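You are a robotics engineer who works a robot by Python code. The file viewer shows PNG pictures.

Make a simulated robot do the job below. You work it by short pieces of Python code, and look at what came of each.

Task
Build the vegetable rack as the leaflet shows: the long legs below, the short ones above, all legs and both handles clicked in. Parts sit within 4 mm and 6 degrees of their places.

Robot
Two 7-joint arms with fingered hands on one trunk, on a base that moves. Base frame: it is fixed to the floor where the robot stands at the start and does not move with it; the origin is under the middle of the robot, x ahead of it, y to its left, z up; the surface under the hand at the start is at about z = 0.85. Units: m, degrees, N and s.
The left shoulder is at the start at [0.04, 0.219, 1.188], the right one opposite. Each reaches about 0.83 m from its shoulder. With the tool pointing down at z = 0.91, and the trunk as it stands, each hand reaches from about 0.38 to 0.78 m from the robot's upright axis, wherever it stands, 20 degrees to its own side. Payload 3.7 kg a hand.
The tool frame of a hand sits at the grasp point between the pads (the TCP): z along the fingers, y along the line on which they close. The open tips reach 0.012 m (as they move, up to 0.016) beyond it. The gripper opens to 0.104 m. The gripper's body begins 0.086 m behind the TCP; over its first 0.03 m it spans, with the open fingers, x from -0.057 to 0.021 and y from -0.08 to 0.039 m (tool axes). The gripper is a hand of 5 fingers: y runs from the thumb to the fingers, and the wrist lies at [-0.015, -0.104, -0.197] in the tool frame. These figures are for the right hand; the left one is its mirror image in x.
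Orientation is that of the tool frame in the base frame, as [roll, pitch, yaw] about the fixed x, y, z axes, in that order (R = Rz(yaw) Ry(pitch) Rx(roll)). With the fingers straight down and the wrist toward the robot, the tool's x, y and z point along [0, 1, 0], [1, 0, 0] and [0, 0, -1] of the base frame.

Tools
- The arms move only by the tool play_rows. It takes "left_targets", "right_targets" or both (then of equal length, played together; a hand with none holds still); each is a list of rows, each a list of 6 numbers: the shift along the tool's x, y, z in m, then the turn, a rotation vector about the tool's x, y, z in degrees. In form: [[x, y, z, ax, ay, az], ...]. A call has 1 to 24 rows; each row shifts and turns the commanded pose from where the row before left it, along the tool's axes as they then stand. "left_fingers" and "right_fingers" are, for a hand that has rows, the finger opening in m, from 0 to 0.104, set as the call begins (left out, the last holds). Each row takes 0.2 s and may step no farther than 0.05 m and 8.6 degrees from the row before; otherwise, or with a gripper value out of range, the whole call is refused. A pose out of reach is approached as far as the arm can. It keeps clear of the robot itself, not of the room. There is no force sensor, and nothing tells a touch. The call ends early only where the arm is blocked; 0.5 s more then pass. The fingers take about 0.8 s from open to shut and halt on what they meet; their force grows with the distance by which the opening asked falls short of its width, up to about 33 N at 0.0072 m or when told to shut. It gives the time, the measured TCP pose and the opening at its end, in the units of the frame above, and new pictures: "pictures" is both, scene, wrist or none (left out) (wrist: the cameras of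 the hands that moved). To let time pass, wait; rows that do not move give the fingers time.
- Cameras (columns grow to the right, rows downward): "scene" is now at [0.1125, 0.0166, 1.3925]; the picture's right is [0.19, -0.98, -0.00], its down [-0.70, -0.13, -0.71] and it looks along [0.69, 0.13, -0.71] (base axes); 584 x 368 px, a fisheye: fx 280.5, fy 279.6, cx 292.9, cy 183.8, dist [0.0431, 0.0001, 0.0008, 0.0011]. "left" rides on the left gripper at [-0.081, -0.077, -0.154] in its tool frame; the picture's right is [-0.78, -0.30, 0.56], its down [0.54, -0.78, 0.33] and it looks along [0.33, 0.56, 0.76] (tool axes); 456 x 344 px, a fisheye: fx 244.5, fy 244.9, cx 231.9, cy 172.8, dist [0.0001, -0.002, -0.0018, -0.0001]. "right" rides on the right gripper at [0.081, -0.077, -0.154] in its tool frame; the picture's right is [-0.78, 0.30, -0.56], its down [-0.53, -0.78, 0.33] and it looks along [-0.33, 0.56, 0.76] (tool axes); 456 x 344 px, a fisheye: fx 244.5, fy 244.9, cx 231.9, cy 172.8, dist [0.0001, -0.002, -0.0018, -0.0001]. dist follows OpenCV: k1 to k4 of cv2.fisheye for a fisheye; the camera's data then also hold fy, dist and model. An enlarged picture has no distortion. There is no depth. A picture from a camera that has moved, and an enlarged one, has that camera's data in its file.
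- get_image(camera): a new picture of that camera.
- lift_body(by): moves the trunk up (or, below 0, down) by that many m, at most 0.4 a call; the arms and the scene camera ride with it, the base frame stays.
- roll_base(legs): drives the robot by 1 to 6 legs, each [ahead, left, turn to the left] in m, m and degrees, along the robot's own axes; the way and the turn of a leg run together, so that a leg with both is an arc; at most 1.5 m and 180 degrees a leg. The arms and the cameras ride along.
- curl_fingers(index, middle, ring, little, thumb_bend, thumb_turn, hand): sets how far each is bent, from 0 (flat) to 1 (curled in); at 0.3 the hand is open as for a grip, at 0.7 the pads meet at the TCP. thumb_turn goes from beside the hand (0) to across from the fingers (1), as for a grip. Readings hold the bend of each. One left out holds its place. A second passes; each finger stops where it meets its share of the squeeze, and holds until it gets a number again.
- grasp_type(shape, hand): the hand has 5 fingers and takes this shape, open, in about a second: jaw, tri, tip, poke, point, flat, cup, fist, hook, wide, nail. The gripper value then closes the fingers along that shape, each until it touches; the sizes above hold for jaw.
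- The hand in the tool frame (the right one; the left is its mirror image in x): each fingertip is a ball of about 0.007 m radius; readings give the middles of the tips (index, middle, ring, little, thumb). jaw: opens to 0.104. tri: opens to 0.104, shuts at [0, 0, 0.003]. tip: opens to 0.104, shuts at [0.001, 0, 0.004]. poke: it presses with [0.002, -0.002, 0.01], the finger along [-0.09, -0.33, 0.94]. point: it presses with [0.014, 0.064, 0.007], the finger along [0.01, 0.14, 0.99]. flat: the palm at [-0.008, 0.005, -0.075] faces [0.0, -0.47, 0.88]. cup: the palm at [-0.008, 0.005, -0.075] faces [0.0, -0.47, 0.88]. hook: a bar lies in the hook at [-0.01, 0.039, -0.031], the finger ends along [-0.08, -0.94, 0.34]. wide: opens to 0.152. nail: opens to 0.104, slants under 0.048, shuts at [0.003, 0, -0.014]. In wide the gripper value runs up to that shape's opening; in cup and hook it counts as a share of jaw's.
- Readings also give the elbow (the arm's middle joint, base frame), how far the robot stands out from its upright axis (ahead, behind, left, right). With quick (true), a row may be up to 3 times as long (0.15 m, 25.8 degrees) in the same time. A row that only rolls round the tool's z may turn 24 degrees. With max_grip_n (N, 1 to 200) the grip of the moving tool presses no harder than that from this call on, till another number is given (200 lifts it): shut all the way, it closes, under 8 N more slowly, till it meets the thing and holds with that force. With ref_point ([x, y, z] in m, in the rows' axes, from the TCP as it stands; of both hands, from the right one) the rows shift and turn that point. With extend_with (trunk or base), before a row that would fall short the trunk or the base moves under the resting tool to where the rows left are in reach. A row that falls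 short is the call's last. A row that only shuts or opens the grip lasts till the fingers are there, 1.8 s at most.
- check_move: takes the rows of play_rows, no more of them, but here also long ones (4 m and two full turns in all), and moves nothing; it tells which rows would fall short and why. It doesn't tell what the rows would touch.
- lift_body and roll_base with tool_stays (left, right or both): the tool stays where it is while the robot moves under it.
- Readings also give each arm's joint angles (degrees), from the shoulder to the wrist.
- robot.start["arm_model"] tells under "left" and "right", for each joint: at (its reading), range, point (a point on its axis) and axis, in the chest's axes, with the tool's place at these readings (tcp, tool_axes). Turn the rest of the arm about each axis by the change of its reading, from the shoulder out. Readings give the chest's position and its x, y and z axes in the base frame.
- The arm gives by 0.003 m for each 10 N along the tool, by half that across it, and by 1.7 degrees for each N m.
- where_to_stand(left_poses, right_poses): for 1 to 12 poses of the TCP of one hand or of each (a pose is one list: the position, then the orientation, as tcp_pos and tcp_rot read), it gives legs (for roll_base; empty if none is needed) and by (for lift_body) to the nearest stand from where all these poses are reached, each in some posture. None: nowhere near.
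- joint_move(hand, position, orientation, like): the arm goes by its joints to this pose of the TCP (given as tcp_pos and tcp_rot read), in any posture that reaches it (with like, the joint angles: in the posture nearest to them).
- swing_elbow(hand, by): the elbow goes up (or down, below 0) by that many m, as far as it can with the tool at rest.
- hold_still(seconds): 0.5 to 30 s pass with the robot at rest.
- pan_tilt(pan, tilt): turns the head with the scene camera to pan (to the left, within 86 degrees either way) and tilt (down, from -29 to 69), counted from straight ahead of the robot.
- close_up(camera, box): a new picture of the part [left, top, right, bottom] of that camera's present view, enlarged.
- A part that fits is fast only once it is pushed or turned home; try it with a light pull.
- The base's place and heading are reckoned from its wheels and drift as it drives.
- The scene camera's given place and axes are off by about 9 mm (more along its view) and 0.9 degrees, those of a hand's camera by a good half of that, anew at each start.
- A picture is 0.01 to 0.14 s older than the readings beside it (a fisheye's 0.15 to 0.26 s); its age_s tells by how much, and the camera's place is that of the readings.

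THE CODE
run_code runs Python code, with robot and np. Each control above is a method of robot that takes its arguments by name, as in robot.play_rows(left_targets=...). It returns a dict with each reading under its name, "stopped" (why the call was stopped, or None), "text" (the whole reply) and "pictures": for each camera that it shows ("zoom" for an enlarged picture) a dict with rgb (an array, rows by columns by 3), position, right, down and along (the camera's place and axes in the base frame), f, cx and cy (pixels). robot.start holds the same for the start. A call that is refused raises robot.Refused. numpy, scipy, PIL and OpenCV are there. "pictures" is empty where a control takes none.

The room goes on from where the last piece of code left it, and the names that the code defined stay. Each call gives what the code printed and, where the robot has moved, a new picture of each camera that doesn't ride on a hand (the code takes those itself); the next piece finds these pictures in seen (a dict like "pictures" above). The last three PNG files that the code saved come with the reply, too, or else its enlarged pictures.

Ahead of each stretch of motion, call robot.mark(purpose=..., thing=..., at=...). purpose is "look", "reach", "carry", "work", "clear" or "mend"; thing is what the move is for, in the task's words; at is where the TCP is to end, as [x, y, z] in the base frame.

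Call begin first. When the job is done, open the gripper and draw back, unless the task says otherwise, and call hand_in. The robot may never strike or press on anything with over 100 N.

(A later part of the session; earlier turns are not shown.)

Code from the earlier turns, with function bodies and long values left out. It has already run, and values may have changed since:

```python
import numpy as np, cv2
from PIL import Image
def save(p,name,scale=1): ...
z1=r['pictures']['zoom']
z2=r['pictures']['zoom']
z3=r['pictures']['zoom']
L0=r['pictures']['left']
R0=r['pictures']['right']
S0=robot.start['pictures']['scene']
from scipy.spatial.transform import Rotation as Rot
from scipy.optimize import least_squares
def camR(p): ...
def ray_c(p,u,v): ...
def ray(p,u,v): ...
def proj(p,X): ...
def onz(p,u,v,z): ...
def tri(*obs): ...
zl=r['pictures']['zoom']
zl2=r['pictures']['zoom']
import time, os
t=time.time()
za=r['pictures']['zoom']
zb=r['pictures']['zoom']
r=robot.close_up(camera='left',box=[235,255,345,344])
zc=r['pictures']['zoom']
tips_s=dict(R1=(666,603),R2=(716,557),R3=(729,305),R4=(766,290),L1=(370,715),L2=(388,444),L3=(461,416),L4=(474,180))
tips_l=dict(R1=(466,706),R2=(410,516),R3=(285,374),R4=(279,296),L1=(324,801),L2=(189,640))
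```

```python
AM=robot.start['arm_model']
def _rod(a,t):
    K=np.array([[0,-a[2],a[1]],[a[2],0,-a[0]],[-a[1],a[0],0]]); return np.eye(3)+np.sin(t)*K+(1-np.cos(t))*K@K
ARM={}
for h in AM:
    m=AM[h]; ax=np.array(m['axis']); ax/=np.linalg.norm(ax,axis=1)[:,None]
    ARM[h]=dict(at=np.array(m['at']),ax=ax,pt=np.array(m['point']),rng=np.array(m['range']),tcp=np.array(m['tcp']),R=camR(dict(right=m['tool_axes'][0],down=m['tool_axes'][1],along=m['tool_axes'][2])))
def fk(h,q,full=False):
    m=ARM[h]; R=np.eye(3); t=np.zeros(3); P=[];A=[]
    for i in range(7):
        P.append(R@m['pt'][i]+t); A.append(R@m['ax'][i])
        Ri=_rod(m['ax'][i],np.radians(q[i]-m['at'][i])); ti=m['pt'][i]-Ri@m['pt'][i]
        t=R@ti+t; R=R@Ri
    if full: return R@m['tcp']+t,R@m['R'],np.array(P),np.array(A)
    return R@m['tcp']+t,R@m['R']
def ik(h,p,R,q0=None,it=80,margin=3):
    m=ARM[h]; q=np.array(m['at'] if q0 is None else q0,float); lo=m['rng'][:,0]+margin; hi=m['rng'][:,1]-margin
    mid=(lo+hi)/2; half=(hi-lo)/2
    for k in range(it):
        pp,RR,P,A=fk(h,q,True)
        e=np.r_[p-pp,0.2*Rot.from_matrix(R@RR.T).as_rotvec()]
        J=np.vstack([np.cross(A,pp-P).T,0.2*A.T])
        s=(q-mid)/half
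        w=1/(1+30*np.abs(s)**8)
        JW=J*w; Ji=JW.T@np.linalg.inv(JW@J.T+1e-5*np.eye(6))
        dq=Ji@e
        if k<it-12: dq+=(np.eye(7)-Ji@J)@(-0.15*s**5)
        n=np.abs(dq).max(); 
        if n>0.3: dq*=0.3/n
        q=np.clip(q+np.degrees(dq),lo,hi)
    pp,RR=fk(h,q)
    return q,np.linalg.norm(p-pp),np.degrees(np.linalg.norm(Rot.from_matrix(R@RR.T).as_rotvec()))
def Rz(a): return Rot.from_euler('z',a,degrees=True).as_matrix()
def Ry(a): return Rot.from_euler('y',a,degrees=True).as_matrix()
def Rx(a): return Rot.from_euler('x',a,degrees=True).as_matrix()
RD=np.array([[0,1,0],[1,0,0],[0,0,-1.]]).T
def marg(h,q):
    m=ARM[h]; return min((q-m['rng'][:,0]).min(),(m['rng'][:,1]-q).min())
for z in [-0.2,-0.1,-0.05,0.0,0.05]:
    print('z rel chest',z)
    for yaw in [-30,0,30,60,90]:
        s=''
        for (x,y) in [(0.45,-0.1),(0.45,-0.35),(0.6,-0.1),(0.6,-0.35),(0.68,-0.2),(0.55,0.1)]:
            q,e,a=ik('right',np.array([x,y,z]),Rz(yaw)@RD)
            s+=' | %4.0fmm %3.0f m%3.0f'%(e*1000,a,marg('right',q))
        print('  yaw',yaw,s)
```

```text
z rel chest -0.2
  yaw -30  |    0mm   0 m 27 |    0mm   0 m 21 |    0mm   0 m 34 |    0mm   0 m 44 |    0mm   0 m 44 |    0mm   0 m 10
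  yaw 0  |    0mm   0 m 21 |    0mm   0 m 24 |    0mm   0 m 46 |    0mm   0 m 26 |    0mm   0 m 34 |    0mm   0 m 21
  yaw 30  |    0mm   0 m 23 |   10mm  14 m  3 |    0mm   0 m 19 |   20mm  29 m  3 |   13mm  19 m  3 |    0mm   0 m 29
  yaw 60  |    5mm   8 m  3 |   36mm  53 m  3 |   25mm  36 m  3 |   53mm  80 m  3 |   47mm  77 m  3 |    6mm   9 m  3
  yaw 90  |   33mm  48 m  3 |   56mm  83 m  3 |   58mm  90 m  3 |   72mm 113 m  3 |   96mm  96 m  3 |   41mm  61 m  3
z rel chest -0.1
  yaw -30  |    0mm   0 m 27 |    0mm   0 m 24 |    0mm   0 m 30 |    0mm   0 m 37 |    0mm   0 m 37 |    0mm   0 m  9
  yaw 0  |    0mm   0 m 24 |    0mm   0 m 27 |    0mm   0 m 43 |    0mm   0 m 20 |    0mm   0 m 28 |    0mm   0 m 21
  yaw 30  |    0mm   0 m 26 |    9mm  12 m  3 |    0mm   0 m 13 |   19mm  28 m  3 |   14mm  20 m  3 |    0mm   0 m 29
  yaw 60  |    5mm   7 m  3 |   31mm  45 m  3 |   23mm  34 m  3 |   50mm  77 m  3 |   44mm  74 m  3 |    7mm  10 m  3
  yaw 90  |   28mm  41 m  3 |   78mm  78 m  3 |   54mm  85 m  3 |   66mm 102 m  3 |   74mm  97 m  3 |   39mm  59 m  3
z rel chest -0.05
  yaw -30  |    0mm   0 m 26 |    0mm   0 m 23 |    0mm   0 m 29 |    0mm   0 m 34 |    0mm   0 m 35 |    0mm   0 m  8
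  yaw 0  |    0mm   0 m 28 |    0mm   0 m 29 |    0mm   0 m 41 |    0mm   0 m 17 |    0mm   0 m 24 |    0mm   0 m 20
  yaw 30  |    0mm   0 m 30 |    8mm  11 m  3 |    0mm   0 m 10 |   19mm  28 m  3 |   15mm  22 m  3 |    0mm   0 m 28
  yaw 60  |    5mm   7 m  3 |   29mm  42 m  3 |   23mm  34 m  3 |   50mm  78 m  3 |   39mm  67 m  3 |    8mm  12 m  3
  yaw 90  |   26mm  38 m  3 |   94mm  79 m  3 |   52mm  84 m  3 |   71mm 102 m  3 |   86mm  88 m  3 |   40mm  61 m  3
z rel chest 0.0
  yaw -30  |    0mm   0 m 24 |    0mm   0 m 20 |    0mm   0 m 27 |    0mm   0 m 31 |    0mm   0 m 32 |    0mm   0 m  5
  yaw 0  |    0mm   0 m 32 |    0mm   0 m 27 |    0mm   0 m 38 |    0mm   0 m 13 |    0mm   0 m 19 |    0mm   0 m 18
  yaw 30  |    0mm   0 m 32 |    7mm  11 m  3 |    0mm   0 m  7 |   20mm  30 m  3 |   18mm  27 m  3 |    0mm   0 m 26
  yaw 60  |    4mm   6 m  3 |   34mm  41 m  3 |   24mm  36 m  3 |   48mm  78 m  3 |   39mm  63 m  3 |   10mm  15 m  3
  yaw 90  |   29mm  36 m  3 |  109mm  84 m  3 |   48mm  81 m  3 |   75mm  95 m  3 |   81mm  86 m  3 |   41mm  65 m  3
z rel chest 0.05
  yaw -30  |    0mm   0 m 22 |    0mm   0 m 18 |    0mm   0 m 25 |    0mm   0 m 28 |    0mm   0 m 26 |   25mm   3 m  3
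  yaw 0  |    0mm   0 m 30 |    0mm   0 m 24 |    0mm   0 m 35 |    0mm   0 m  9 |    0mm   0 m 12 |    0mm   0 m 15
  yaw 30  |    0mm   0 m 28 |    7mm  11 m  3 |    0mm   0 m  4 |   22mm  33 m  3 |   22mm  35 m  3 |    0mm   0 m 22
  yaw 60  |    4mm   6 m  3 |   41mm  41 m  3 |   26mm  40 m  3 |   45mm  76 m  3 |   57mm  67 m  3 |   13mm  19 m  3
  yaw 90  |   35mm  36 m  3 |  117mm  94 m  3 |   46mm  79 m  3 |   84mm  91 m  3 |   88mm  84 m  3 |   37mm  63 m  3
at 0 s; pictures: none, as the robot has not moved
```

```python
qR0=np.array(ARM['right']['at']); qL0=np.array(ARM['left']['at'])
qRb=qR0.copy(); qRb[4]+=180; qRb[5]*=-1; qRb[6]+=180
print(fk('right',qR0),fk('right',qRb))
def table(h,q0,Rf,pts,zs,yaws):
    for z in zs:
        print('z rel chest',z)
        for yaw in yaws:
            s=''
            for (x,y) in pts:
                q,e,a=ik(h,np.array([x,y,z]),Rf(yaw),q0,it=50)
                s+=' | %4.0fmm %3.0f m%3.0f'%(e*1000,a,marg(h,q))
            print('  yaw%4d'%yaw,s)
pts=[(0.45,-0.1),(0.45,-0.35),(0.6,-0.1),(0.6,-0.35),(0.68,-0.2),(0.55,0.1)]
print('right other branch'); table('right',qRb,lambda y:Rz(y)@RD,pts,[-0.3,-0.1,0.03],[-90,-60,-30,0,30,60,90])
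print('right start branch'); table('right',qR0,lambda y:Rz(y)@RD,pts,[-0.3,-0.1,0.03],[-120,-90,-60])
print('left start'); table('left',qL0,lambda y:Rz(-y)@RD,[(x,-y) for x,y in pts],[-0.3,-0.1,0.03],[-90,-60,-30,0,30,60,90])
```

```text
(array([ 0.4989, -0.2531, -0.0394]), array([[ 0.    ,  1.    ,  0.0042],
       [ 1.    ,  0.    , -0.0004],
       [-0.0004,  0.0042, -1.    ]])) (array([ 0.4988, -0.2531, -0.0395]), array([[-0.    ,  1.    ,  0.0043],
       [ 1.    ,  0.    , -0.0003],
       [-0.0003,  0.0043, -1.    ]]))
right other branch
z rel chest -0.3
  yaw -90  |    0mm   0 m  5 |    0mm   0 m 17 |    0mm   0 m 14 |    0mm   0 m 24 |   24mm   4 m  3 |  205mm  16 m  3
  yaw -60  |    0mm   0 m 18 |    0mm   0 m 23 |    0mm   0 m 25 |    0mm   0 m 32 |    0mm   0 m 29 |   96mm   8 m  3
  yaw -30  |    0mm   0 m 24 |    0mm   0 m 25 |    0mm   0 m 33 |    0mm   0 m 38 |    0mm   0 m 38 |    0mm   0 m 10
  yaw   0  |    0mm   0 m 24 |    0mm   0 m 28 |    0mm   0 m 40 |    0mm   0 m 45 |    0mm   0 m 41 |    0mm   0 m 21
  yaw  30  |    0mm   0 m 26 |    0mm   0 m 38 |    0mm   0 m 45 |    0mm   0 m 45 |    0mm   0 m 41 |    0mm   0 m 28
  yaw  60  |    0mm   0 m 35 |    0mm   0 m 44 |    0mm   0 m 44 |    0mm   0 m 38 |    3mm   1 m  5 |    0mm   0 m 28
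  yaw  90  |    0mm   0 m 43 |    0mm   0 m 34 |    0mm   0 m 36 |   38mm   7 m  3 |   39mm   7 m 20 |    0mm   0 m 22
z rel chest -0.1
  yaw -90  |    0mm   0 m 17 |    0mm   0 m 10 |    0mm   0 m  6 |    0mm   0 m 14 |   26mm   3 m  3 |  115mm  12 m  3
  yaw -60  |    0mm   0 m 21 |    0mm   0 m 16 |    0mm   0 m 20 |    0mm   0 m 24 |    0mm   0 m 24 |   84mm   8 m  3
  yaw -30  |    0mm   0 m 27 |    0mm   0 m 24 |    0mm   0 m 29 |    0mm   0 m 34 |    0mm   0 m 34 |    0mm   0 m  9
  yaw   0  |    0mm   0 m 24 |    0mm   0 m 27 |    0mm   0 m 38 |    0mm   0 m 40 |    0mm   0 m 39 |    0mm   0 m 21
  yaw  30  |    0mm   0 m 26 |    0mm   0 m 37 |    0mm   0 m 42 |    0mm   0 m 39 |    0mm   0 m 40 |    0mm   0 m 29
  yaw  60  |    0mm   0 m 35 |    0mm   0 m 33 |    0mm   0 m 40 |    0mm   0 m 29 |    2mm   1 m  6 |    0mm   0 m 29
  yaw  90  |    0mm   0 m 36 |    0mm   0 m 22 |    0mm   0 m 27 |   12mm   3 m 12 |   35mm   7 m  3 |    0mm   0 m 22
z rel chest 0.03
  yaw -90  |    0mm   0 m  7 |    0mm   0 m  5 |   24mm   8 m  3 |    0mm   0 m  8 |   46mm   7 m  4 |  104mm  16 m  3
  yaw -60  |    0mm   0 m 16 |    0mm   0 m 11 |    0mm   0 m 14 |    0mm   0 m 19 |   10mm   2 m  9 |  166mm  12 m  3
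  yaw -30  |    0mm   0 m 23 |    0mm   0 m 18 |    0mm   0 m 26 |    0mm   0 m 28 |    0mm   0 m 29 |    3mm   0 m  3
  yaw   0  |    0mm   0 m 30 |    0mm   0 m 27 |    0mm   0 m 34 |    0mm   0 m 35 |    0mm   0 m 35 |    0mm   0 m 17
  yaw  30  |    0mm   0 m 37 |    0mm   0 m 30 |    0mm   0 m 38 |    0mm   0 m 32 |    0mm   0 m 20 |    0mm   0 m 24
  yaw  60  |    0mm   0 m 36 |    0mm   0 m 24 |    0mm   0 m 32 |    2mm   1 m  6 |   24mm   5 m 20 |    0mm   0 m 23
  yaw  90  |    0mm   0 m 27 |    0mm   0 m 11 |   15mm   3 m  3 |   32mm   7 m  3 |   53mm  11 m  3 |    1mm   0 m  6
right start branch
z rel chest -0.3
  yaw-120  |    0mm   0 m 16 |    0mm   0 m 16 |   24mm   4 m  3 |    0mm   0 m  6 |   54mm  10 m 12 |  173mm  15 m  3
  yaw -90  |    0mm   0 m 19 |    0mm   0 m 18 |    0mm   0 m 14 |    0mm   0 m 25 |   24mm   3 m  3 |  204mm  16 m  3
  yaw -60  |    0mm   0 m 22 |    0mm   0 m 26 |    0mm   0 m 27 |    0mm   0 m 37 |    0mm   0 m 29 |   95mm   8 m  3
z rel chest -0.1
  yaw-120  |    0mm   0 m  8 |    0mm   0 m  6 |   11mm   8 m  3 |    4mm   1 m  3 |   56mm   9 m  3 |  151mm  24 m  3
  yaw -90  |    0mm   0 m 15 |    0mm   0 m 10 |    0mm   0 m  6 |    0mm   0 m 15 |   23mm   3 m  3 |  114mm  12 m  3
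  yaw -60  |    0mm   0 m 21 |    0mm   0 m 16 |    0mm   0 m 20 |    0mm   0 m 24 |    0mm   0 m 24 |   83mm   8 m  3
z rel chest 0.03
  yaw-120  |   26mm   7 m  3 |   19mm   5 m  3 |   13mm  18 m  3 |   10mm  11 m  3 |   55mm  18 m  3 |   97mm  28 m  4
  yaw -90  |    0mm   0 m  7 |    0mm   0 m  5 |   24mm   8 m  3 |    0mm   0 m  8 |   42mm   8 m  4 |  105mm  16 m  3
  yaw -60  |    0mm   0 m 16 |    0mm   0 m 11 |    0mm   0 m 14 |    0mm   0 m 19 |   10mm   2 m  9 |  166mm  12 m  3
left start
z rel chest -0.3
  yaw -90  |    0mm   0 m  5 |    0mm   0 m 17 |    0mm   0 m 14 |    0mm   0 m 24 |   23mm   5 m 20 |  136mm  11 m  3
  yaw -60  |    0mm   0 m 18 |    0mm   0 m 23 |    0mm   0 m 25 |    0mm   0 m 32 |    0mm   0 m 29 |   97mm   9 m  3
  yaw -30  |    0mm   0 m 24 |    0mm   0 m 25 |    0mm   0 m 33 |    0mm   0 m 42 |    0mm   0 m 41 |    0mm   0 m 10
  yaw   0  |    0mm   0 m 24 |    0mm   0 m 28 |    0mm   0 m 43 |    0mm   0 m 54 |    0mm   0 m 47 |    0mm   0 m 21
  yaw  30  |    0mm   0 m 26 |    0mm   0 m 37 |    0mm   0 m 50 |    0mm   0 m 54 |    0mm   0 m 46 |    0mm   0 m 28
  yaw  60  |    0mm   0 m 35 |    0mm   0 m 49 |    0mm   0 m 48 |    0mm   0 m 40 |    3mm   1 m  5 |    0mm   0 m 29
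  yaw  90  |    0mm   0 m 46 |    0mm   0 m 34 |    0mm   0 m 37 |   40mm   7 m  3 |   39mm   7 m 20 |    0mm   0 m 22
z rel chest -0.1
  yaw -90  |    0mm   0 m 17 |    0mm   0 m 10 |    0mm   0 m  6 |    0mm   0 m 14 |   22mm   5 m  8 |  181mm  17 m  3
  yaw -60  |    0mm   0 m 22 |    0mm   0 m 16 |    0mm   0 m 20 |    0mm   0 m 24 |    0mm   0 m 24 |   85mm   9 m  3
  yaw -30  |    0mm   0 m 27 |    0mm   0 m 24 |    0mm   0 m 29 |    0mm   0 m 34 |    0mm   0 m 34 |    0mm   0 m  9
  yaw   0  |    0mm   0 m 24 |    0mm   0 m 27 |    0mm   0 m 38 |    0mm   0 m 41 |    0mm   0 m 41 |    0mm   0 m 21
  yaw  30  |    0mm   0 m 26 |    0mm   0 m 37 |    0mm   0 m 43 |    0mm   0 m 40 |    0mm   0 m 42 |    0mm   0 m 29
  yaw  60  |    0mm   0 m 35 |    0mm   0 m 33 |    0mm   0 m 40 |    0mm   0 m 29 |    2mm   1 m  6 |    0mm   0 m 29
  yaw  90  |    0mm   0 m 36 |    0mm   0 m 22 |    0mm   0 m 27 |   40mm   7 m  3 |   36mm   7 m 20 |    0mm   0 m 22
z rel chest 0.03
  yaw -90  |    0mm   0 m  7 |    0mm   0 m  5 |   24mm   8 m  3 |    0mm   0 m  8 |   46mm   7 m  4 |  162mm  22 m  3
  yaw -60  |    0mm   0 m 16 |    0mm   0 m 11 |    0mm   0 m 14 |    0mm   0 m 19 |   56mm  12 m  3 |  167mm  12 m  3
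  yaw -30  |    0mm   0 m 23 |    0mm   0 m 18 |    0mm   0 m 26 |    0mm   0 m 28 |    0mm   0 m 29 |    5mm   0 m  3
  yaw   0  |    0mm   0 m 30 |    0mm   0 m 27 |    0mm   0 m 34 |    0mm   0 m 35 |    0mm   0 m 36 |    0mm   0 m 17
  yaw  30  |    0mm   0 m 37 |    0mm   0 m 30 |    0mm   0 m 38 |    0mm   0 m 32 |    0mm   0 m 21 |    0mm   0 m 24
  yaw  60  |    0mm   0 m 36 |    0mm   0 m 24 |    0mm   0 m 32 |    2mm   1 m  6 |   24mm   5 m 20 |    0mm   0 m 23
  yaw  90  |    0mm   0 m 27 |    0mm   0 m 11 |   15mm   3 m  3 |   34mm   7 m 10 |   54mm  10 m  3 |    1mm   0 m  6
at 0 s; pictures: none, as the robot has not moved
```

```python
def zoom(cam,box):
    p=robot.close_up(camera=cam,box=[int(round(b)) for b in box])['pictures']['zoom']; p['cam']=cam; return p
for p,c in [(S0,'scene'),(L0,'left'),(R0,'right'),(z1,'scene'),(z2,'scene'),(z3,'scene'),(zl,'scene'),(za,'scene'),(zb,'scene'),(zl2,'left'),(zc,'left')]: p['cam']=c
Sl=[zoom('scene',[290,85,385,180]),zoom('scene',[375,85,470,180]),zoom('scene',[290,130,385,225]),zoom('scene',[375,130,470,225])]
Ll=[zoom('left',[200,0,340,140]),zoom('left',[320,0,456,130]),zoom('left',[310,85,456,220])]
Rl=[zoom('right',[5,0,150,140]),zoom('right',[130,10,300,170]),zoom('right',[90,90,240,220]),zoom('right',[5,60,130,185])]
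# plane of the leaflet
O=np.array([0.541,0.088,0.85]); e1=np.array([np.sin(np.radians(10.3)),-np.cos(np.radians(10.3)),0]); nu=np.array([np.cos(np.radians(10.3)),np.sin(np.radians(10.3)),0])
o,d=ray(S0,296,91)
for L in [0.28,0.297,0.31]:
    # top-left corner at distance L from O
    b=d@(o-O); c=(o-O)@(o-O)-L*L; disc=b*b-c
    if disc>0: print(L,o+d*(-b+np.sqrt(disc)),o+d*(-b-np.sqrt(disc)))
def rect(p,O,e1,e2,W,H,res=0.0005):
    a,b=np.meshgrid(np.arange(0,W,res),np.arange(H,0,-res)); X=O+a[...,None]*e1+b[...,None]*e2
    uv=proj(p,X.reshape(-1,3)).reshape(*a.shape,2).astype(np.float32)
    return cv2.remap(np.asarray(p['rgb']).astype(np.uint8),uv[...,0],uv[...,1],cv2.INTER_LINEAR),uv
ims=[]
for lean in [15,25]:
    e2=np.cos(np.radians(lean))*np.array([0,0,1.])+np.sin(np.radians(lean))*nu
    ims.append(np.vstack([rect(p,O-0.02*e1-0.02*e2,e1,e2,0.48,0.36,0.001)[0] for p in (S0,L0,R0)]))
Image.fromarray(np.hstack(ims)).save('z1.png')
```

```text
0.297 [0.6933 0.1208 1.1029] [0.6432 0.1119 1.1278]
0.31 [0.7506 0.1311 1.0743] [0.5859 0.1016 1.1564]
at 0 s; pictures: z1.png
```

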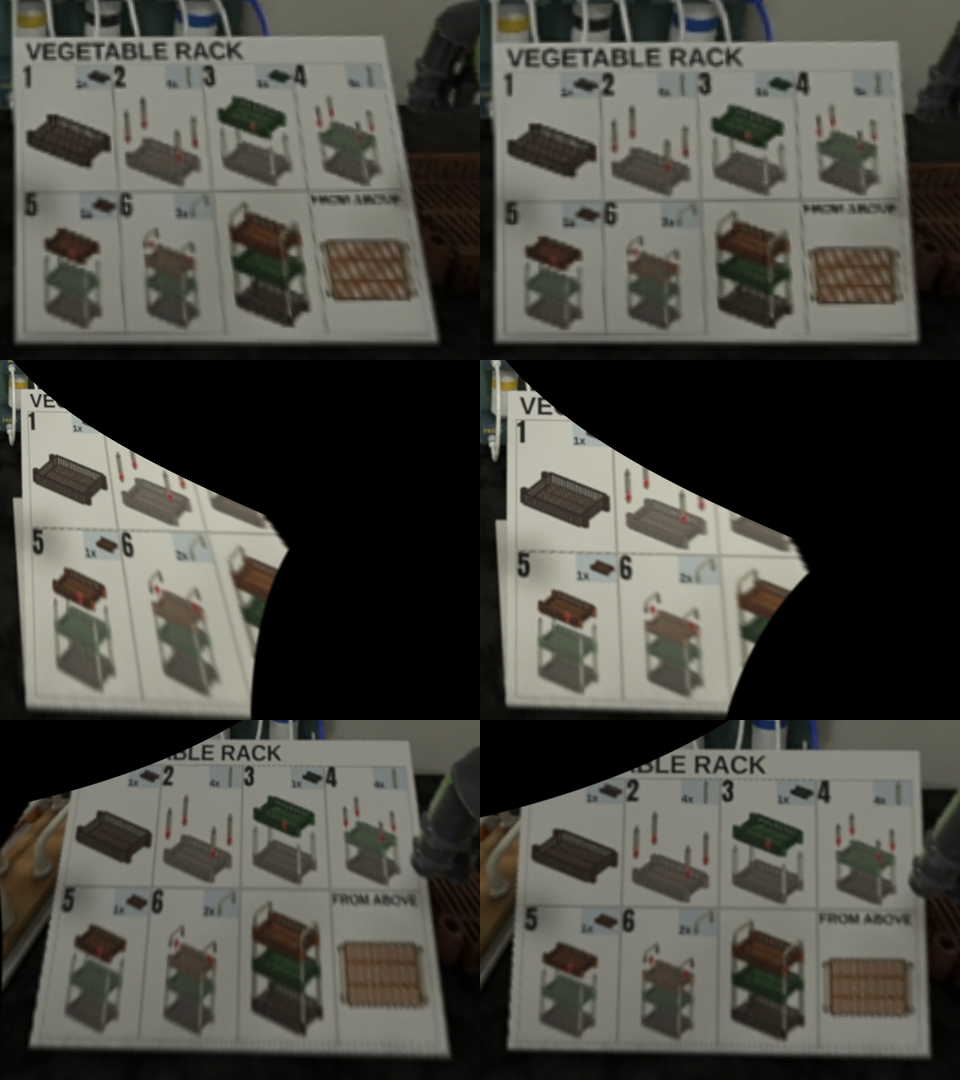

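```python
lean=30; e2=np.cos(np.radians(lean))*np.array([0,0,1.])+np.sin(np.radians(lean))*nu
res=0.0004
def gray(im): return cv2.cvtColor(im,cv2.COLOR_RGB2GRAY)
def mosaic(ps):
    ims=[];uvs=[];sc=[]
    for p in ps:
        im,uv=rect(p,O-0.02*e1-0.02*e2,e1,e2,0.48,0.36,res); H,W=p['rgb'].shape[:2]
        m=np.minimum(np.minimum(uv[...,0],W-1-uv[...,0]),np.minimum(uv[...,1],H-1-uv[...,1]))
        ims.append(im);sc.append(m)
    k=np.argmax(sc,0); out=np.take_along_axis(np.array(ims),k[None,...,None],0)[0]
    return out,np.max(sc,0)>2
MS,mS=mosaic(Sl); ML,mL=mosaic(Ll); MR,mR=mosaic(Rl)
Image.fromarray(np.hstack([cv2.resize(m,None,fx=.5,fy=.5,interpolation=cv2.INTER_AREA) for m in (MS,ML,MR)])).save('z1.png')
def p2X(x,y): return O-0.02*e1-0.02*e2+x*res*e1+(0.36-y*res)*e2
sift=cv2.SIFT_create(4000)
def homog(A,B,mA,mB):
    ka,da=sift.detectAndCompute(cv2.equalizeHist(gray(A)),mA.astype(np.uint8)); kb,db=sift.detectAndCompute(cv2.equalizeHist(gray(B)),mB.astype(np.uint8))
    ms=[m for m,n in cv2.BFMatcher().knnMatch(da,db,k=2) if m.distance<0.75*n.distance]
    a=np.float32([ka[m.queryIdx].pt for m in ms]); b=np.float32([kb[m.trainIdx].pt for m in ms])
    ok=np.linalg.norm(a-b,axis=1)<80; a=a[ok];b=b[ok]
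    Hh,inl=cv2.findHomography(a,b,cv2.RANSAC,1.2); inl=inl.ravel()>0
    e=cv2.perspectiveTransform(a[inl][None],Hh)[0]-b[inl]
    print(len(a),inl.sum(),e.std(0),a[inl].min(0),a[inl].max(0))
    return Hh,a[inl],b[inl]
HL,aL,bL=homog(MS,ML,mS,mL); HR,aR,bR=homog(MS,MR,mS,mR)
print((bL-aL).mean(0)*res,(bR-aR).mean(0)*res)
```

```text
378 236 [0.3543 0.3918] [ 63.1463 126.4521] [777.8513 810.2304]
556 417 [0.3897 0.3728] [ 65.6812 126.9381] [1053.8939  838.2719]
[ 0.0212 -0.0059] [ 0.0129 -0.0096]
at 0 s; pictures: z1.png
```

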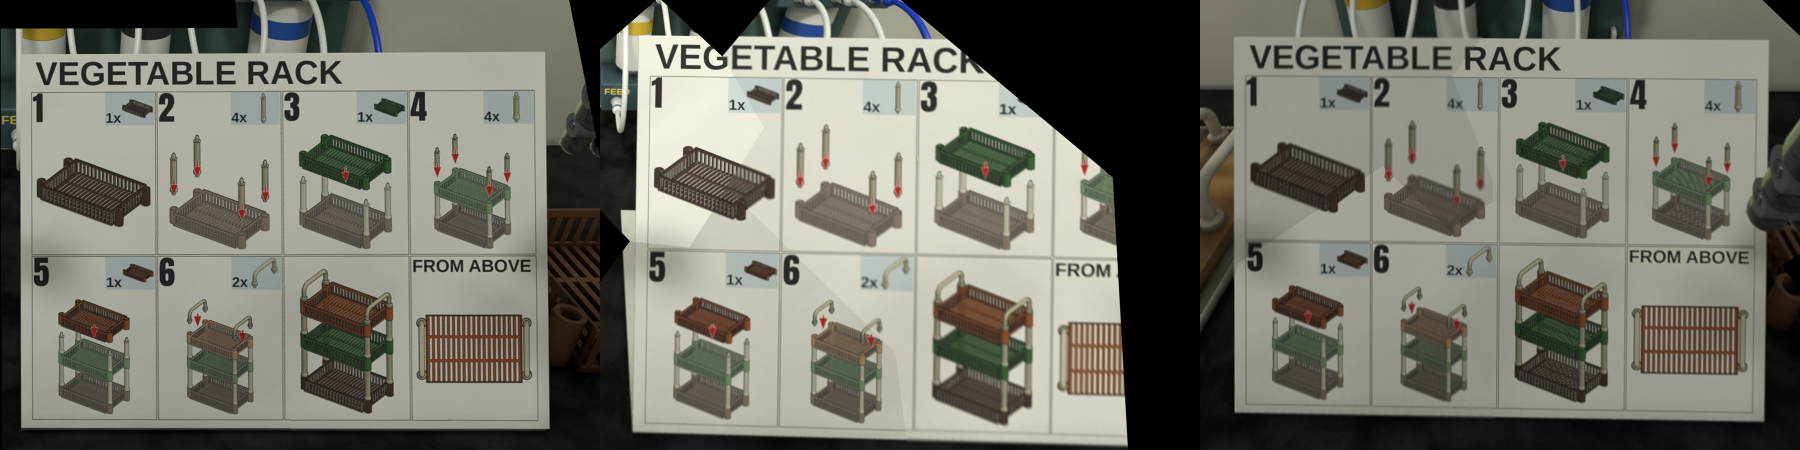

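```python
from scipy.ndimage import map_coordinates, gaussian_filter
# metric leaflet template from the scene mosaic: fit its four edges
g=gaussian_filter(gray(MS).astype(float),1)
def edge_line(p0,p1,w=12,n=40):
    p0=np.array(p0,float);p1=np.array(p1,float); t=(p1-p0)/np.linalg.norm(p1-p0); nn=np.array([-t[1],t[0]]); P=[]
    for s in np.linspace(0.04,0.96,n):
        c=p0+(p1-p0)*s; k=np.arange(-w,w,0.1); v=map_coordinates(g,[c[1]+k*nn[1],c[0]+k*nn[0]],order=3); i=np.argmax(np.gradient(v)); P.append(c+k[i]*nn)
    P=np.array(P,np.float32); vx,vy,x,y=cv2.fitLine(P,cv2.DIST_HUBER,0.3,0.01,0.01).ravel(); return np.cross([x,y,1],[x+vx,y+vy,1])
C=[(40,108),(1090,103),(1098,857),(42,855)]
ls=[edge_line(C[i],C[(i+1)%4],w=7) for i in range(4)]
CC=np.array([(lambda v:v[:2]/v[2])(np.cross(ls[i-1],ls[i])) for i in range(4)],np.float32); print(CC)
Hm=cv2.getPerspectiveTransform(CC,np.float32([[0,1],[1,1],[1,0],[0,0]]))
def tex(a): return cv2.perspectiveTransform(np.float32(a)[None],Hm)[0].astype(float)
def dirs(p,X):
    c=(np.atleast_2d(X)-p['position'])@camR(p); return c/np.linalg.norm(c,axis=1)[:,None]
rng=np.random.default_rng(0)
def sub(n,k): return rng.permutation(n)[:k]
LEAF=[]  # (view, tex coords, camera dirs)
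aS=np.array([[x,y] for x in np.linspace(60,1070,6) for y in np.linspace(130,840,5)])
LEAF.append((S0,tex(aS),dirs(S0,np.array([p2X(*a) for a in aS]))))
for V,Hh,a in [(L0,HL,aL),(R0,HR,aR)]:
    a=a[sub(len(a),30)]; b=cv2.perspectiveTransform(a[None],Hh)[0]
    LEAF.append((V,tex(a),dirs(V,np.array([p2X(*x) for x in b]))))
def dz(p,u,v,s=2): return ray_c(p,(u+.5)/s-.5,(v+.5)/s-.5)
PTS={}
def ob(name,V,p,u,v,s=2): PTS.setdefault(name,[]).append((V,dz(p,u,v,s)))
ob('R1',S0,za,793,212);ob('R2',S0,za,879,135);ob('L1',S0,za,294,401)
ob('R3',S0,zb,728,521);ob('R4',S0,zb,798,496);ob('L2',S0,zb,155,758);ob('L3',S0,zb,278,709);ob('L4',S0,zb,302,311)
ob('R1',L0,zc,404,525);ob('R2',L0,zc,283,105);ob('L1',L0,zc,89,736)
ob('R3',L0,zl2,285,374);ob('R4',L0,zl2,279,296)
ob('bFR',S0,za,1047,999);ob('bFL',S0,za,287,994);ob('bBR',S0,zb,1072,237)
ob('bFR',L0,zc,854,439);ob('bFL',L0,zc,342,747);ob('bBR',L0,zl2,246,94)
CAMS=['scene','left','right']
def solve0(useA3=True):
    def un(x):
        return {c:(x[6*i:6*i+3],x[6*i+3:6*i+6]) for i,c in enumerate(CAMS)},x[18:25],x[25:]
    def pose(V,D):
        R=camR(V); t,r=D[V['cam']]; return V['position']+R@t,R@Rot.from_rotvec(r).as_matrix()
    def pts(b):
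        x0,y0,yaw,du,dv,zl_,zs_,bx,by,bw,bl,bz=b; U=np.array([np.cos(yaw),np.sin(yaw),0]);W=np.array([-np.sin(yaw),np.cos(yaw),0]); P={}
        for j,c in enumerate('RL'):
            for i in range(4): P[c+str(i+1)]=np.array([x0,y0,zl_ if (i+j)%2==0 else zs_])+U*du*i+W*dv*j
        P['bFR']=np.array([bx,by,bz]);P['bFL']=P['bFR']+W*bw;P['bBR']=P['bFR']+U*bl
        return P
    def f(x):
        D,l,b=un(x); r=[]
        for c in CAMS:
            s=1 if c=='scene' else .55
            r+=list(D[c][0]/(np.array([.004,.004,.007])*s)); r+=list(D[c][1]/np.radians(.52*s))
        E1=np.array([np.sin(l[3]),-np.cos(l[3]),0]);E2=np.array([np.cos(l[3])*np.sin(l[4]),np.sin(l[3])*np.sin(l[4]),np.cos(l[4])])
        for V,t,d in LEAF:
            o,R=pose(V,D); c=(l[:3]+t[:,:1]*l[5]*E1+t[:,1:]*l[6]*E2-o)@R; c/=np.linalg.norm(c,axis=1)[:,None]; r+=list(((c-d)/0.0005).ravel())
        P=pts(b)
        for n in PTS:
            for V,d in PTS[n]:
                o,R=pose(V,D); c=(P[n]-o)@R; c/=np.linalg.norm(c); r+=list((c-d)/0.001)
        return np.array(r)
    x=np.r_[np.zeros(18),O,np.radians(10.3),np.radians(30),.42,.3,.459,.18,.18,.055,.07,1.01,.98,.44,.16,.1,.4,.87]
    s=least_squares(f,x,x_scale=0.01); D,l,b=un(s.x); sd=np.sqrt(np.diag(np.linalg.inv(s.jac.T@s.jac)))
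    print('rms',np.sqrt(np.mean(s.fun**2)),s.fun[:18].round(1))
    for c in CAMS: print(c,D[c][0],np.degrees(D[c][1]))
    print('leaf',l,np.degrees(l[3:5]),sd[18:25]); print('board',b,np.degrees(b[2]),sd[25:])
    print(s.fun[-57:].reshape(-1,3).round(1).tolist())
    return D,l,pts(b)
DC,LF,LEG=solve0()
```

```text
[[  38.6025  108.1882]
 [1089.555   103.0646]
 [1098.9501  857.5691]
 [  42.0724  854.9888]]
rms 0.4234323777831435 [ 2.7 -0.2 -1.5  1.4 -0.3  1.3 -0.   0.6  1.5  1.6  0.4 -0.9 -0.5 -0.6 -1.2 -2.4 -1.5 -0.6]
scene [ 0.011  -0.0007 -0.0105] [ 0.7467 -0.1516  0.6974]
left [-0.      0.0012  0.0056] [ 0.458   0.1057 -0.2561]
right [-0.0012 -0.0013 -0.0045] [-0.6912 -0.4172 -0.1749]
leaf [0.5395 0.0827 0.8637 0.1622 0.5218 0.4171 0.298 ] [ 9.2919 29.897 ] [0.0027 0.002  0.0052 0.0031 0.0026 0.0043 0.0031]
board [0.4631 0.1752 0.1711 0.049  0.0695 1.0213 0.9863 0.4474 0.153  0.1093 0.3862 0.8814] 9.801126153037062 [0.0022 0.0027 0.0033 0.0005 0.0008 0.0037 0.0041 0.0023 0.0025 0.0013 0.0043 0.0051]
[[-0.0, -1.1, 0.0], [0.4, -0.8, 0.4], [0.2, -0.0, 0.0], [0.8, 1.1, -0.6], [0.2, -0.6, 0.1], [-0.1, 0.2, -0.2], [-0.0, 0.5, 0.0], [-1.1, 1.1, -0.2], [-0.3, 1.5, 0.1], [-0.6, -2.1, 0.2], [-0.1, -0.3, -0.0], [0.6, 0.9, 0.2], [-0.3, 1.3, 0.1], [-0.3, -0.6, 0.1], [-0.4, -0.1, 0.3], [-0.8, -0.0, -0.2], [0.7, 0.2, -0.4], [-0.3, 0.9, 0.1], [0.4, -0.8, -0.2]]
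at 0 s; pictures: none, as the robot has not moved
```

```python
def corr(p):
    R=camR(p); t,r=DC[p['cam']]; R2=R@Rot.from_rotvec(r).as_matrix(); q=dict(p)
    q['position']=np.array(p['position'])+R@t; q['right'],q['down'],q['along']=R2.T; return q
TY=9.8
def uv(X): return np.array(X)@Rz(TY)
def xy(U): return Rz(TY)@np.array(U,float)
for k in LEG: print(k,LEG[k],uv(LEG[k]))
c=corr(S0)
for zt in (0.855,):
    print('front',[uv(onz(c,u,v,zt)) for u,v in[(97,243),(290,257),(571,238)]]); print('back',[uv(onz(c,u,v,zt)) for u,v in[(160,127),(490,133)]])
for n,(u,v) in dict(a=(115,338),b=(418,337),c=(323,247)).items(): print('brown',n,uv(onz(corr(z3),u,v,.905)))
for n,(u,v) in dict(a=(63,381),b=(354,396),c=(143,277)).items(): print('green',n,uv(onz(corr(z2),u,v,.915)))
for n,(u,v) in dict(a=(165,229),b=(406,229),c=(429,159),d=(216,159)).items(): print('orange',n,uv(onz(corr(z2),u,v,.915)))
print('green FR socket',(lambda t:(uv(t[0]),t[1]))(tri((corr(za),71/2,815/2),(corr(zc),140/2,820/2))))
print('bin',uv(onz(c,105,333,0)),uv(onz(c,133,315,0)),uv(onz(c,80,285,0.3)))
print('cabinet foot',uv(onz(c,190,335,0)),uv(onz(c,462,325,0)))
cr=corr(R0)
print('base outline',[onz(cr,u/2,v/2,0.25) for u,v in[(10,520),(80,545),(125,600),(140,660)]])
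print('table front by right cam',[uv(onz(cr,u/2,v/2,0.855)) for u,v in[(10,395),(250,510),(500,573),(648,585)]])
a=zoom('scene',[130,225,530,368]); save(a,'z1.png',1.5)
a=zoom('right',[0,170,456,344]); save(a,'z2.png',1.5)
```

```text
R1 [0.4631 0.1752 1.0213] [0.4862 0.0939 1.0213]
R2 [0.5114 0.1836 0.9863] [0.5352 0.0939 0.9863]
R3 [0.5596 0.1919 1.0213] [0.5841 0.0939 1.0213]
R4 [0.6079 0.2003 0.9863] [0.6331 0.0939 0.9863]
L1 [0.4513 0.2437 0.9863] [0.4862 0.1634 0.9863]
L2 [0.4995 0.2521 1.0213] [0.5352 0.1634 1.0213]
L3 [0.5478 0.2604 0.9863] [0.5841 0.1634 0.9863]
L4 [0.5961 0.2687 1.0213] [0.6331 0.1634 1.0213]
bFR [0.4474 0.153  0.8814] [0.4669 0.0746 0.8814]
bFL [0.4288 0.2607 0.8814] [0.4669 0.1839 0.8814]
bBR [0.8279 0.2187 0.8814] [0.8531 0.0746 0.8814]
front [array([0.4395, 0.5165, 0.855 ]), array([0.4309, 0.0025, 0.855 ]), array([ 0.4267, -0.8569,  0.855 ])]
back [array([0.9865, 0.526 , 0.855 ]), array([ 0.9684, -0.8173,  0.855 ])]
brown a [ 0.6255 -0.477   0.905 ]
brown b [ 0.6267 -0.7403  0.905 ]
brown c [ 0.756  -0.7412  0.905 ]
green a [0.4883 0.4658 0.915 ]
green b [0.4729 0.2076 0.915 ]
green c [0.6196 0.4584 0.915 ]
orange a [0.6946 0.4704 0.915 ]
orange b [0.6941 0.2099 0.915 ]
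orange c [0.8255 0.2099 0.915 ]
orange d [0.8268 0.4685 0.915 ]
green FR socket (array([0.4741, 0.2081, 0.9139]), [0.0002, 0.0002])
bin [0.3781 1.0248 0.    ] [0.5128 0.8791 0.    ] [0.5226 1.045  0.3   ]
cabinet foot [0.4495 0.5231 0.    ] [ 0.4619 -0.8938  0.    ]
base outline [array([0.2291, 0.1257, 0.25  ]), array([ 0.2734, -0.0295,  0.25  ]), array([ 0.2222, -0.1566,  0.25  ]), array([ 0.1186, -0.2289,  0.25  ])]
table front by right cam [array([ 0.4286, -0.0625,  0.855 ]), array([ 0.4209, -0.3065,  0.855 ]), array([ 0.4221, -0.5861,  0.855 ]), array([ 0.4337, -0.8684,  0.855 ])]
at 0 s; pictures: z1.png, z2.png
```

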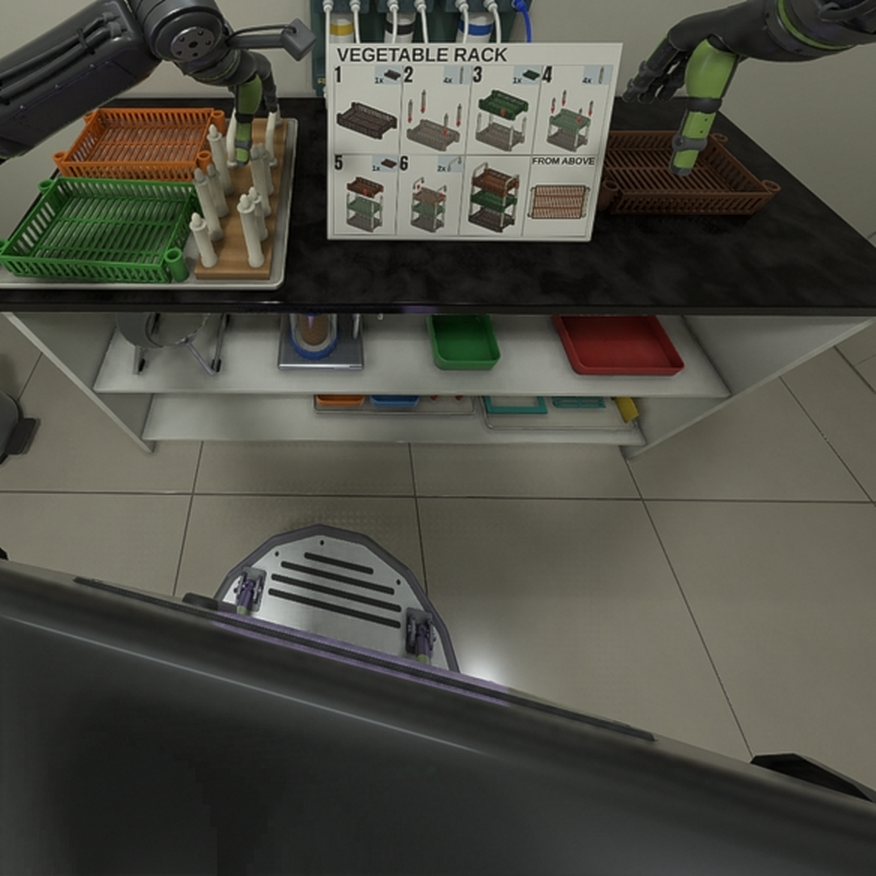

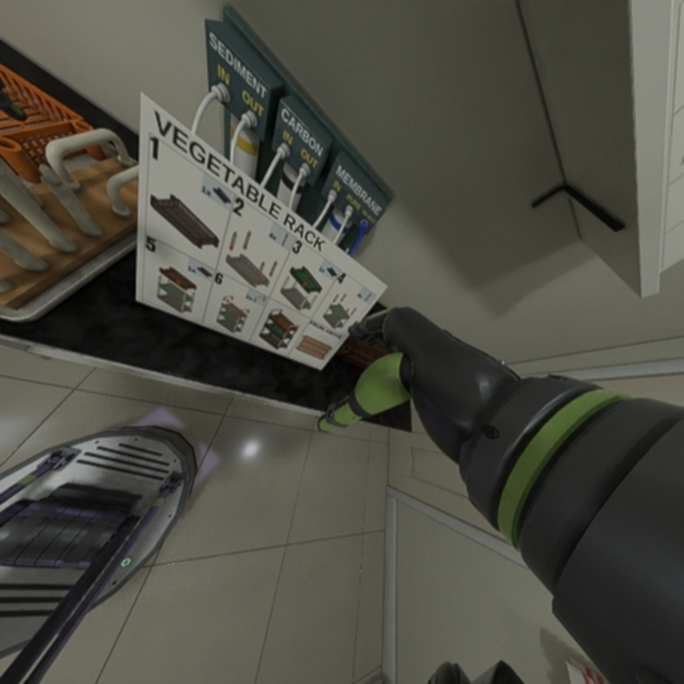

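```python
zsh=zoom('right',[0,170,456,344])
robot.mark(purpose='look',thing='brown basket and the shelf above it',at=[0.5046,-0.2539,1.1442])
r=robot.pan_tilt(pan=-28,tilt=22); S1=r['pictures']['scene']; S1['cam']='scene'; print(r['text'])
save(S1,'z1.png',2)
```

```text
clock: 1.4
left_tcp_pos: [0.545, 0.178, 1.0544]
left_tcp_rot: [-179.9, 0.0, 89.9]
left_gripper_width: 0.1035
left_shape: jaw
left_bend: [0.3, 0.3, 0.3, 0.3, 0.3, 0.97]
left_fingertips: [[-0.0054, 0.0579, 0.0032], [0.0116, 0.0588, 0.0042], [0.0276, 0.06, -0.0001], [0.0432, 0.0565, -0.0196], [0.0001, -0.0588, 0.0013]]
left_joint angles: [78.2, 42.1, -61.7, 104.8, 55.0, -90.9, 53.4]
left_elbow: [0.2843, 0.4209, 1.1467]
right_tcp_pos: [0.5047, -0.2534, 1.144]
right_tcp_rot: [-179.9, 0.0, 90.0]
right_gripper_width: 0.1034
right_shape: jaw
right_bend: [0.3, 0.3, 0.3, 0.3, 0.3, 0.97]
right_fingertips: [[0.0066, 0.0574, 0.0033], [-0.0113, 0.0595, 0.0046], [-0.0279, 0.0592, 0.0006], [-0.0425, 0.0575, -0.0189], [0.0007, -0.0582, 0.0018]]
right_joint angles: [81.0, 50.3, -46.6, 107.6, -115.2, 102.2, -136.3]
right_elbow: [0.2526, -0.4549, 1.1694]
trunk travel left (down, up): [-0.425, 0.046]
robot x, y, heading: [-0.0007, 0.0031, -0.2]
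stands out: [0.621, 0.326, 0.494, 0.533]
chest position: [0.0037, 0.0002, 1.1879]
chest axes: [[1.0, 0.0, -0.0026], [0.0, 1.0, 0.0003], [0.0026, -0.0003, 1.0]]
head pan, tilt: [-28.1, 22.1]
at 1 s; pictures: scene, z1.png
```

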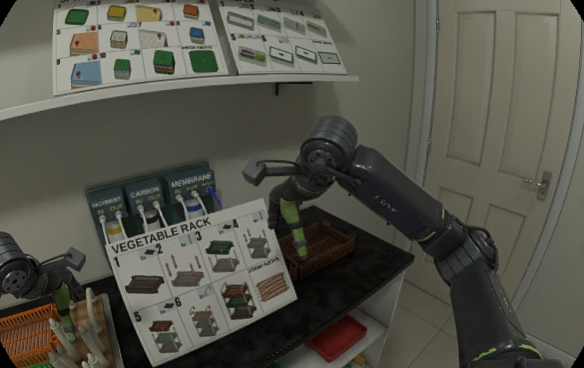

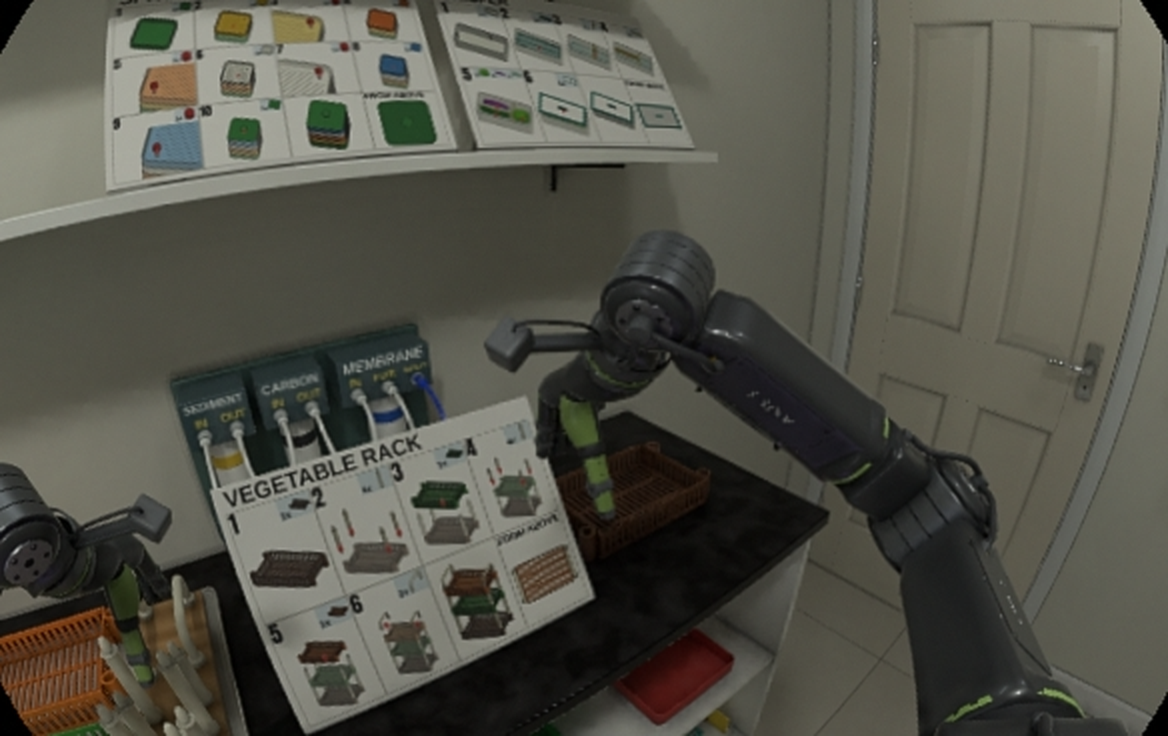

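```python
c1=corr(S1); cs=corr(zsh)
def T(*o):
    X,e=tri(*o); return uv(X),e
print('shelf corner',T((c1,717/2,161/2),(cs,643/1.5,296/1.5)))
print('bracket tip',T((c1,624/2,166/2),(cs,622/1.5,228/1.5)))
print('bracket low',T((c1,554/2,190/2),(cs,533/1.5,204/1.5)))
print('table FR',T((c1,829/2,513/2),(corr(R0),648/2,585/2)), uv(onz(c1,829/2,513/2,.855)))
print('right wall floor',[uv(onz(c1,u/2,v/2,0)) for u,v in[(810,562),(900,620),(1120,715)]])
print('shelf front edge',[ (lambda o,d:uv(o+d*(0.75-uv(o)[0])/uv(d)[0]))(*ray(c1,u/2,v/2)) for u,v in[(5,239),(300,183),(600,163)]])
print('right cam floor wall',[uv(onz(cs,u/1.5,v/1.5,0)) for u,v in[(388,490),(386,600),(390,440)]])
zw=zoom('scene',[230,105,400,275]); save(zw,'z1.png',1.5)
zbr=zoom('scene',[275,210,365,290]); im=np.clip(255*(zbr['rgb']/255.)**0.6,0,255).astype(np.uint8); Image.fromarray(im).resize((1168,1168),Image.LANCZOS).save('z2.png')
```

```text
shelf corner (array([ 0.7605, -0.8964,  1.432 ]), [0.0, 0.0])
bracket tip (array([ 0.7805, -0.6845,  1.4221]), [0.0017, 0.0017])
bracket low (array([ 0.9968, -0.6958,  1.3739]), [0.0031, 0.0031])
table FR (array([ 0.4347, -0.8833,  0.8462]), [0.0015, 0.0015]) [ 0.4303 -0.8737  0.855 ]
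right wall floor [array([ 0.8092, -1.7078,  0.    ]), array([ 0.3873, -1.6677,  0.    ]), array([-0.4619, -1.7564,  0.    ])]
shelf front edge [array([0.75  , 0.1423, 1.4276]), array([ 0.75  , -0.185 ,  1.4283]), array([ 0.75  , -0.6118,  1.427 ])]
right cam floor wall [array([-0.0027, -1.7132,  0.    ]), array([-0.6084, -1.7164,  0.    ]), array([ 0.3881, -1.7272,  0.    ])]
at 1 s; pictures: z1.png, z2.png
```

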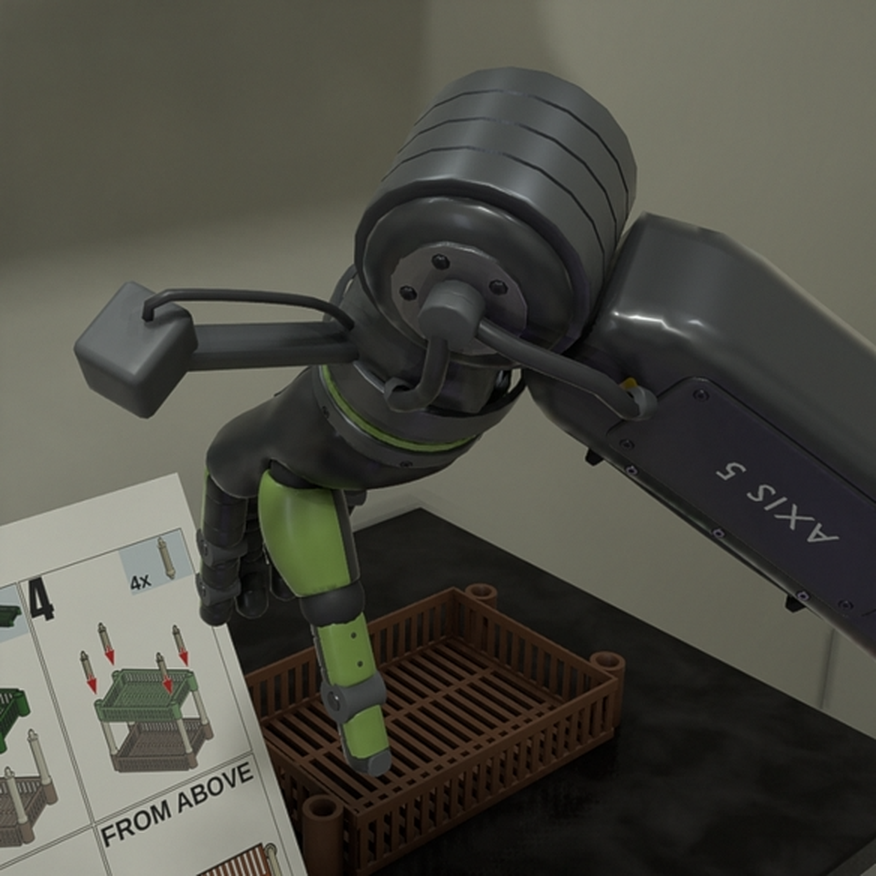

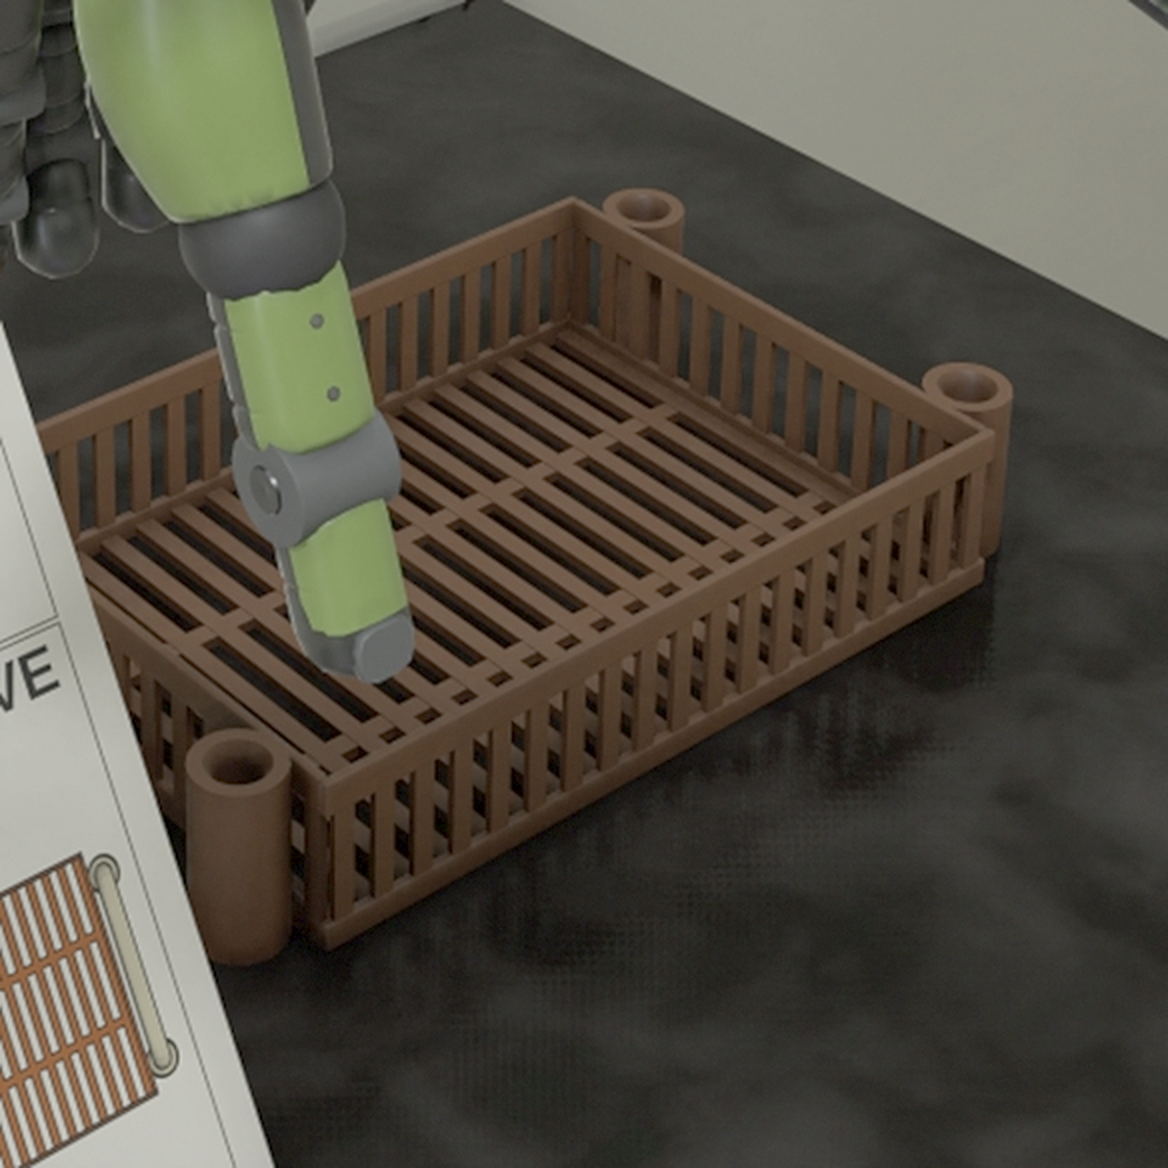

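```python
from PIL import ImageDraw
def tcp(rd,h): return np.array(rd[h+'_tcp_pos'],float),Rot.from_euler('xyz',rd[h+'_tcp_rot'],degrees=True).as_matrix()
def tipsW(rd,h):
    p,R=tcp(rd,h); return p+np.array(rd[h+'_fingertips'])@R.T
def view(p,box=None,s=2,gam=1,balls=(),curves=(),pts=(),cc=True):
    c=corr(p) if cc else p
    im=Image.fromarray(np.clip(255*(np.asarray(p['rgb'])/255.)**gam,0,255).astype(np.uint8))
    if box is None: box=(0,0,im.width,im.height)
    box=[int(b) for b in box]
    im=im.crop(box); im=im.resize((int(im.width*s),int(im.height*s)),Image.LANCZOS); d=ImageDraw.Draw(im)
    f=lambda X:(proj(c,X)-box[:2]+.5)*s-.5
    for X,rad in balls:
        w=X-c['position']; w/=np.linalg.norm(w); a=np.cross(w,[0.3,0.5,0.8]); a/=np.linalg.norm(a); b=np.cross(w,a); t=np.linspace(0,2*np.pi,30)[:,None]
        d.line([tuple(q) for q in f(X+rad*(np.cos(t)*a+np.sin(t)*b))],fill=(255,0,0))
    for C in curves: d.line([tuple(q) for q in f(C)],fill=(255,0,255))
    for X in pts:
        q=f(X)[0]; d.ellipse([q[0]-1.5,q[1]-1.5,q[0]+1.5,q[1]+1.5],fill=(255,0,0))
    return im
def sheet(ims,name,cols=None):
    cols=cols or len(ims); w=max(i.width for i in ims); h=max(i.height for i in ims); rows=-(-len(ims)//cols)
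    o=Image.new('RGB',(w*cols,h*rows))
    for k,i in enumerate(ims): o.paste(i,((k%cols)*w,(k//cols)*h))
    o.save(name)
def zoom_at(base,X,half):
    # close-up of the present view of camera base['cam'] around world point X, half = half width in px
    q=proj(corr(base),X)[0]; H,W=base['rgb'].shape[:2]
    cx=min(max(q[0],half),W-half); cy=min(max(q[1],half),H-half)
    return zoom(base['cam'],[cx-half,cy-half,cx+half,cy+half])
rd=r
tl=tipsW(rd,'left'); tr=tipsW(rd,'right')
bl=[(x,0.007) for x in tl]; br=[(x,0.007) for x in tr]
zlt=zoom_at(L0,tl[4],40); zli=zoom_at(L0,tl[1],40); zrt=zoom_at(R0,tr[4],40); zri=zoom_at(R0,tr[1],40)
sheet([view(zb,(200,0,500,400),1.14,.7,bl),view(zlt,None,1,.7,bl),view(zli,None,1,.6,bl),view(zbr,(0,0,300,400),1.14,.6,br),view(zrt,None,1,.7,br),view(zri,None,1,.6,br)],'z1.png',3)
```

```text
at 1 s; pictures: z1.png
```

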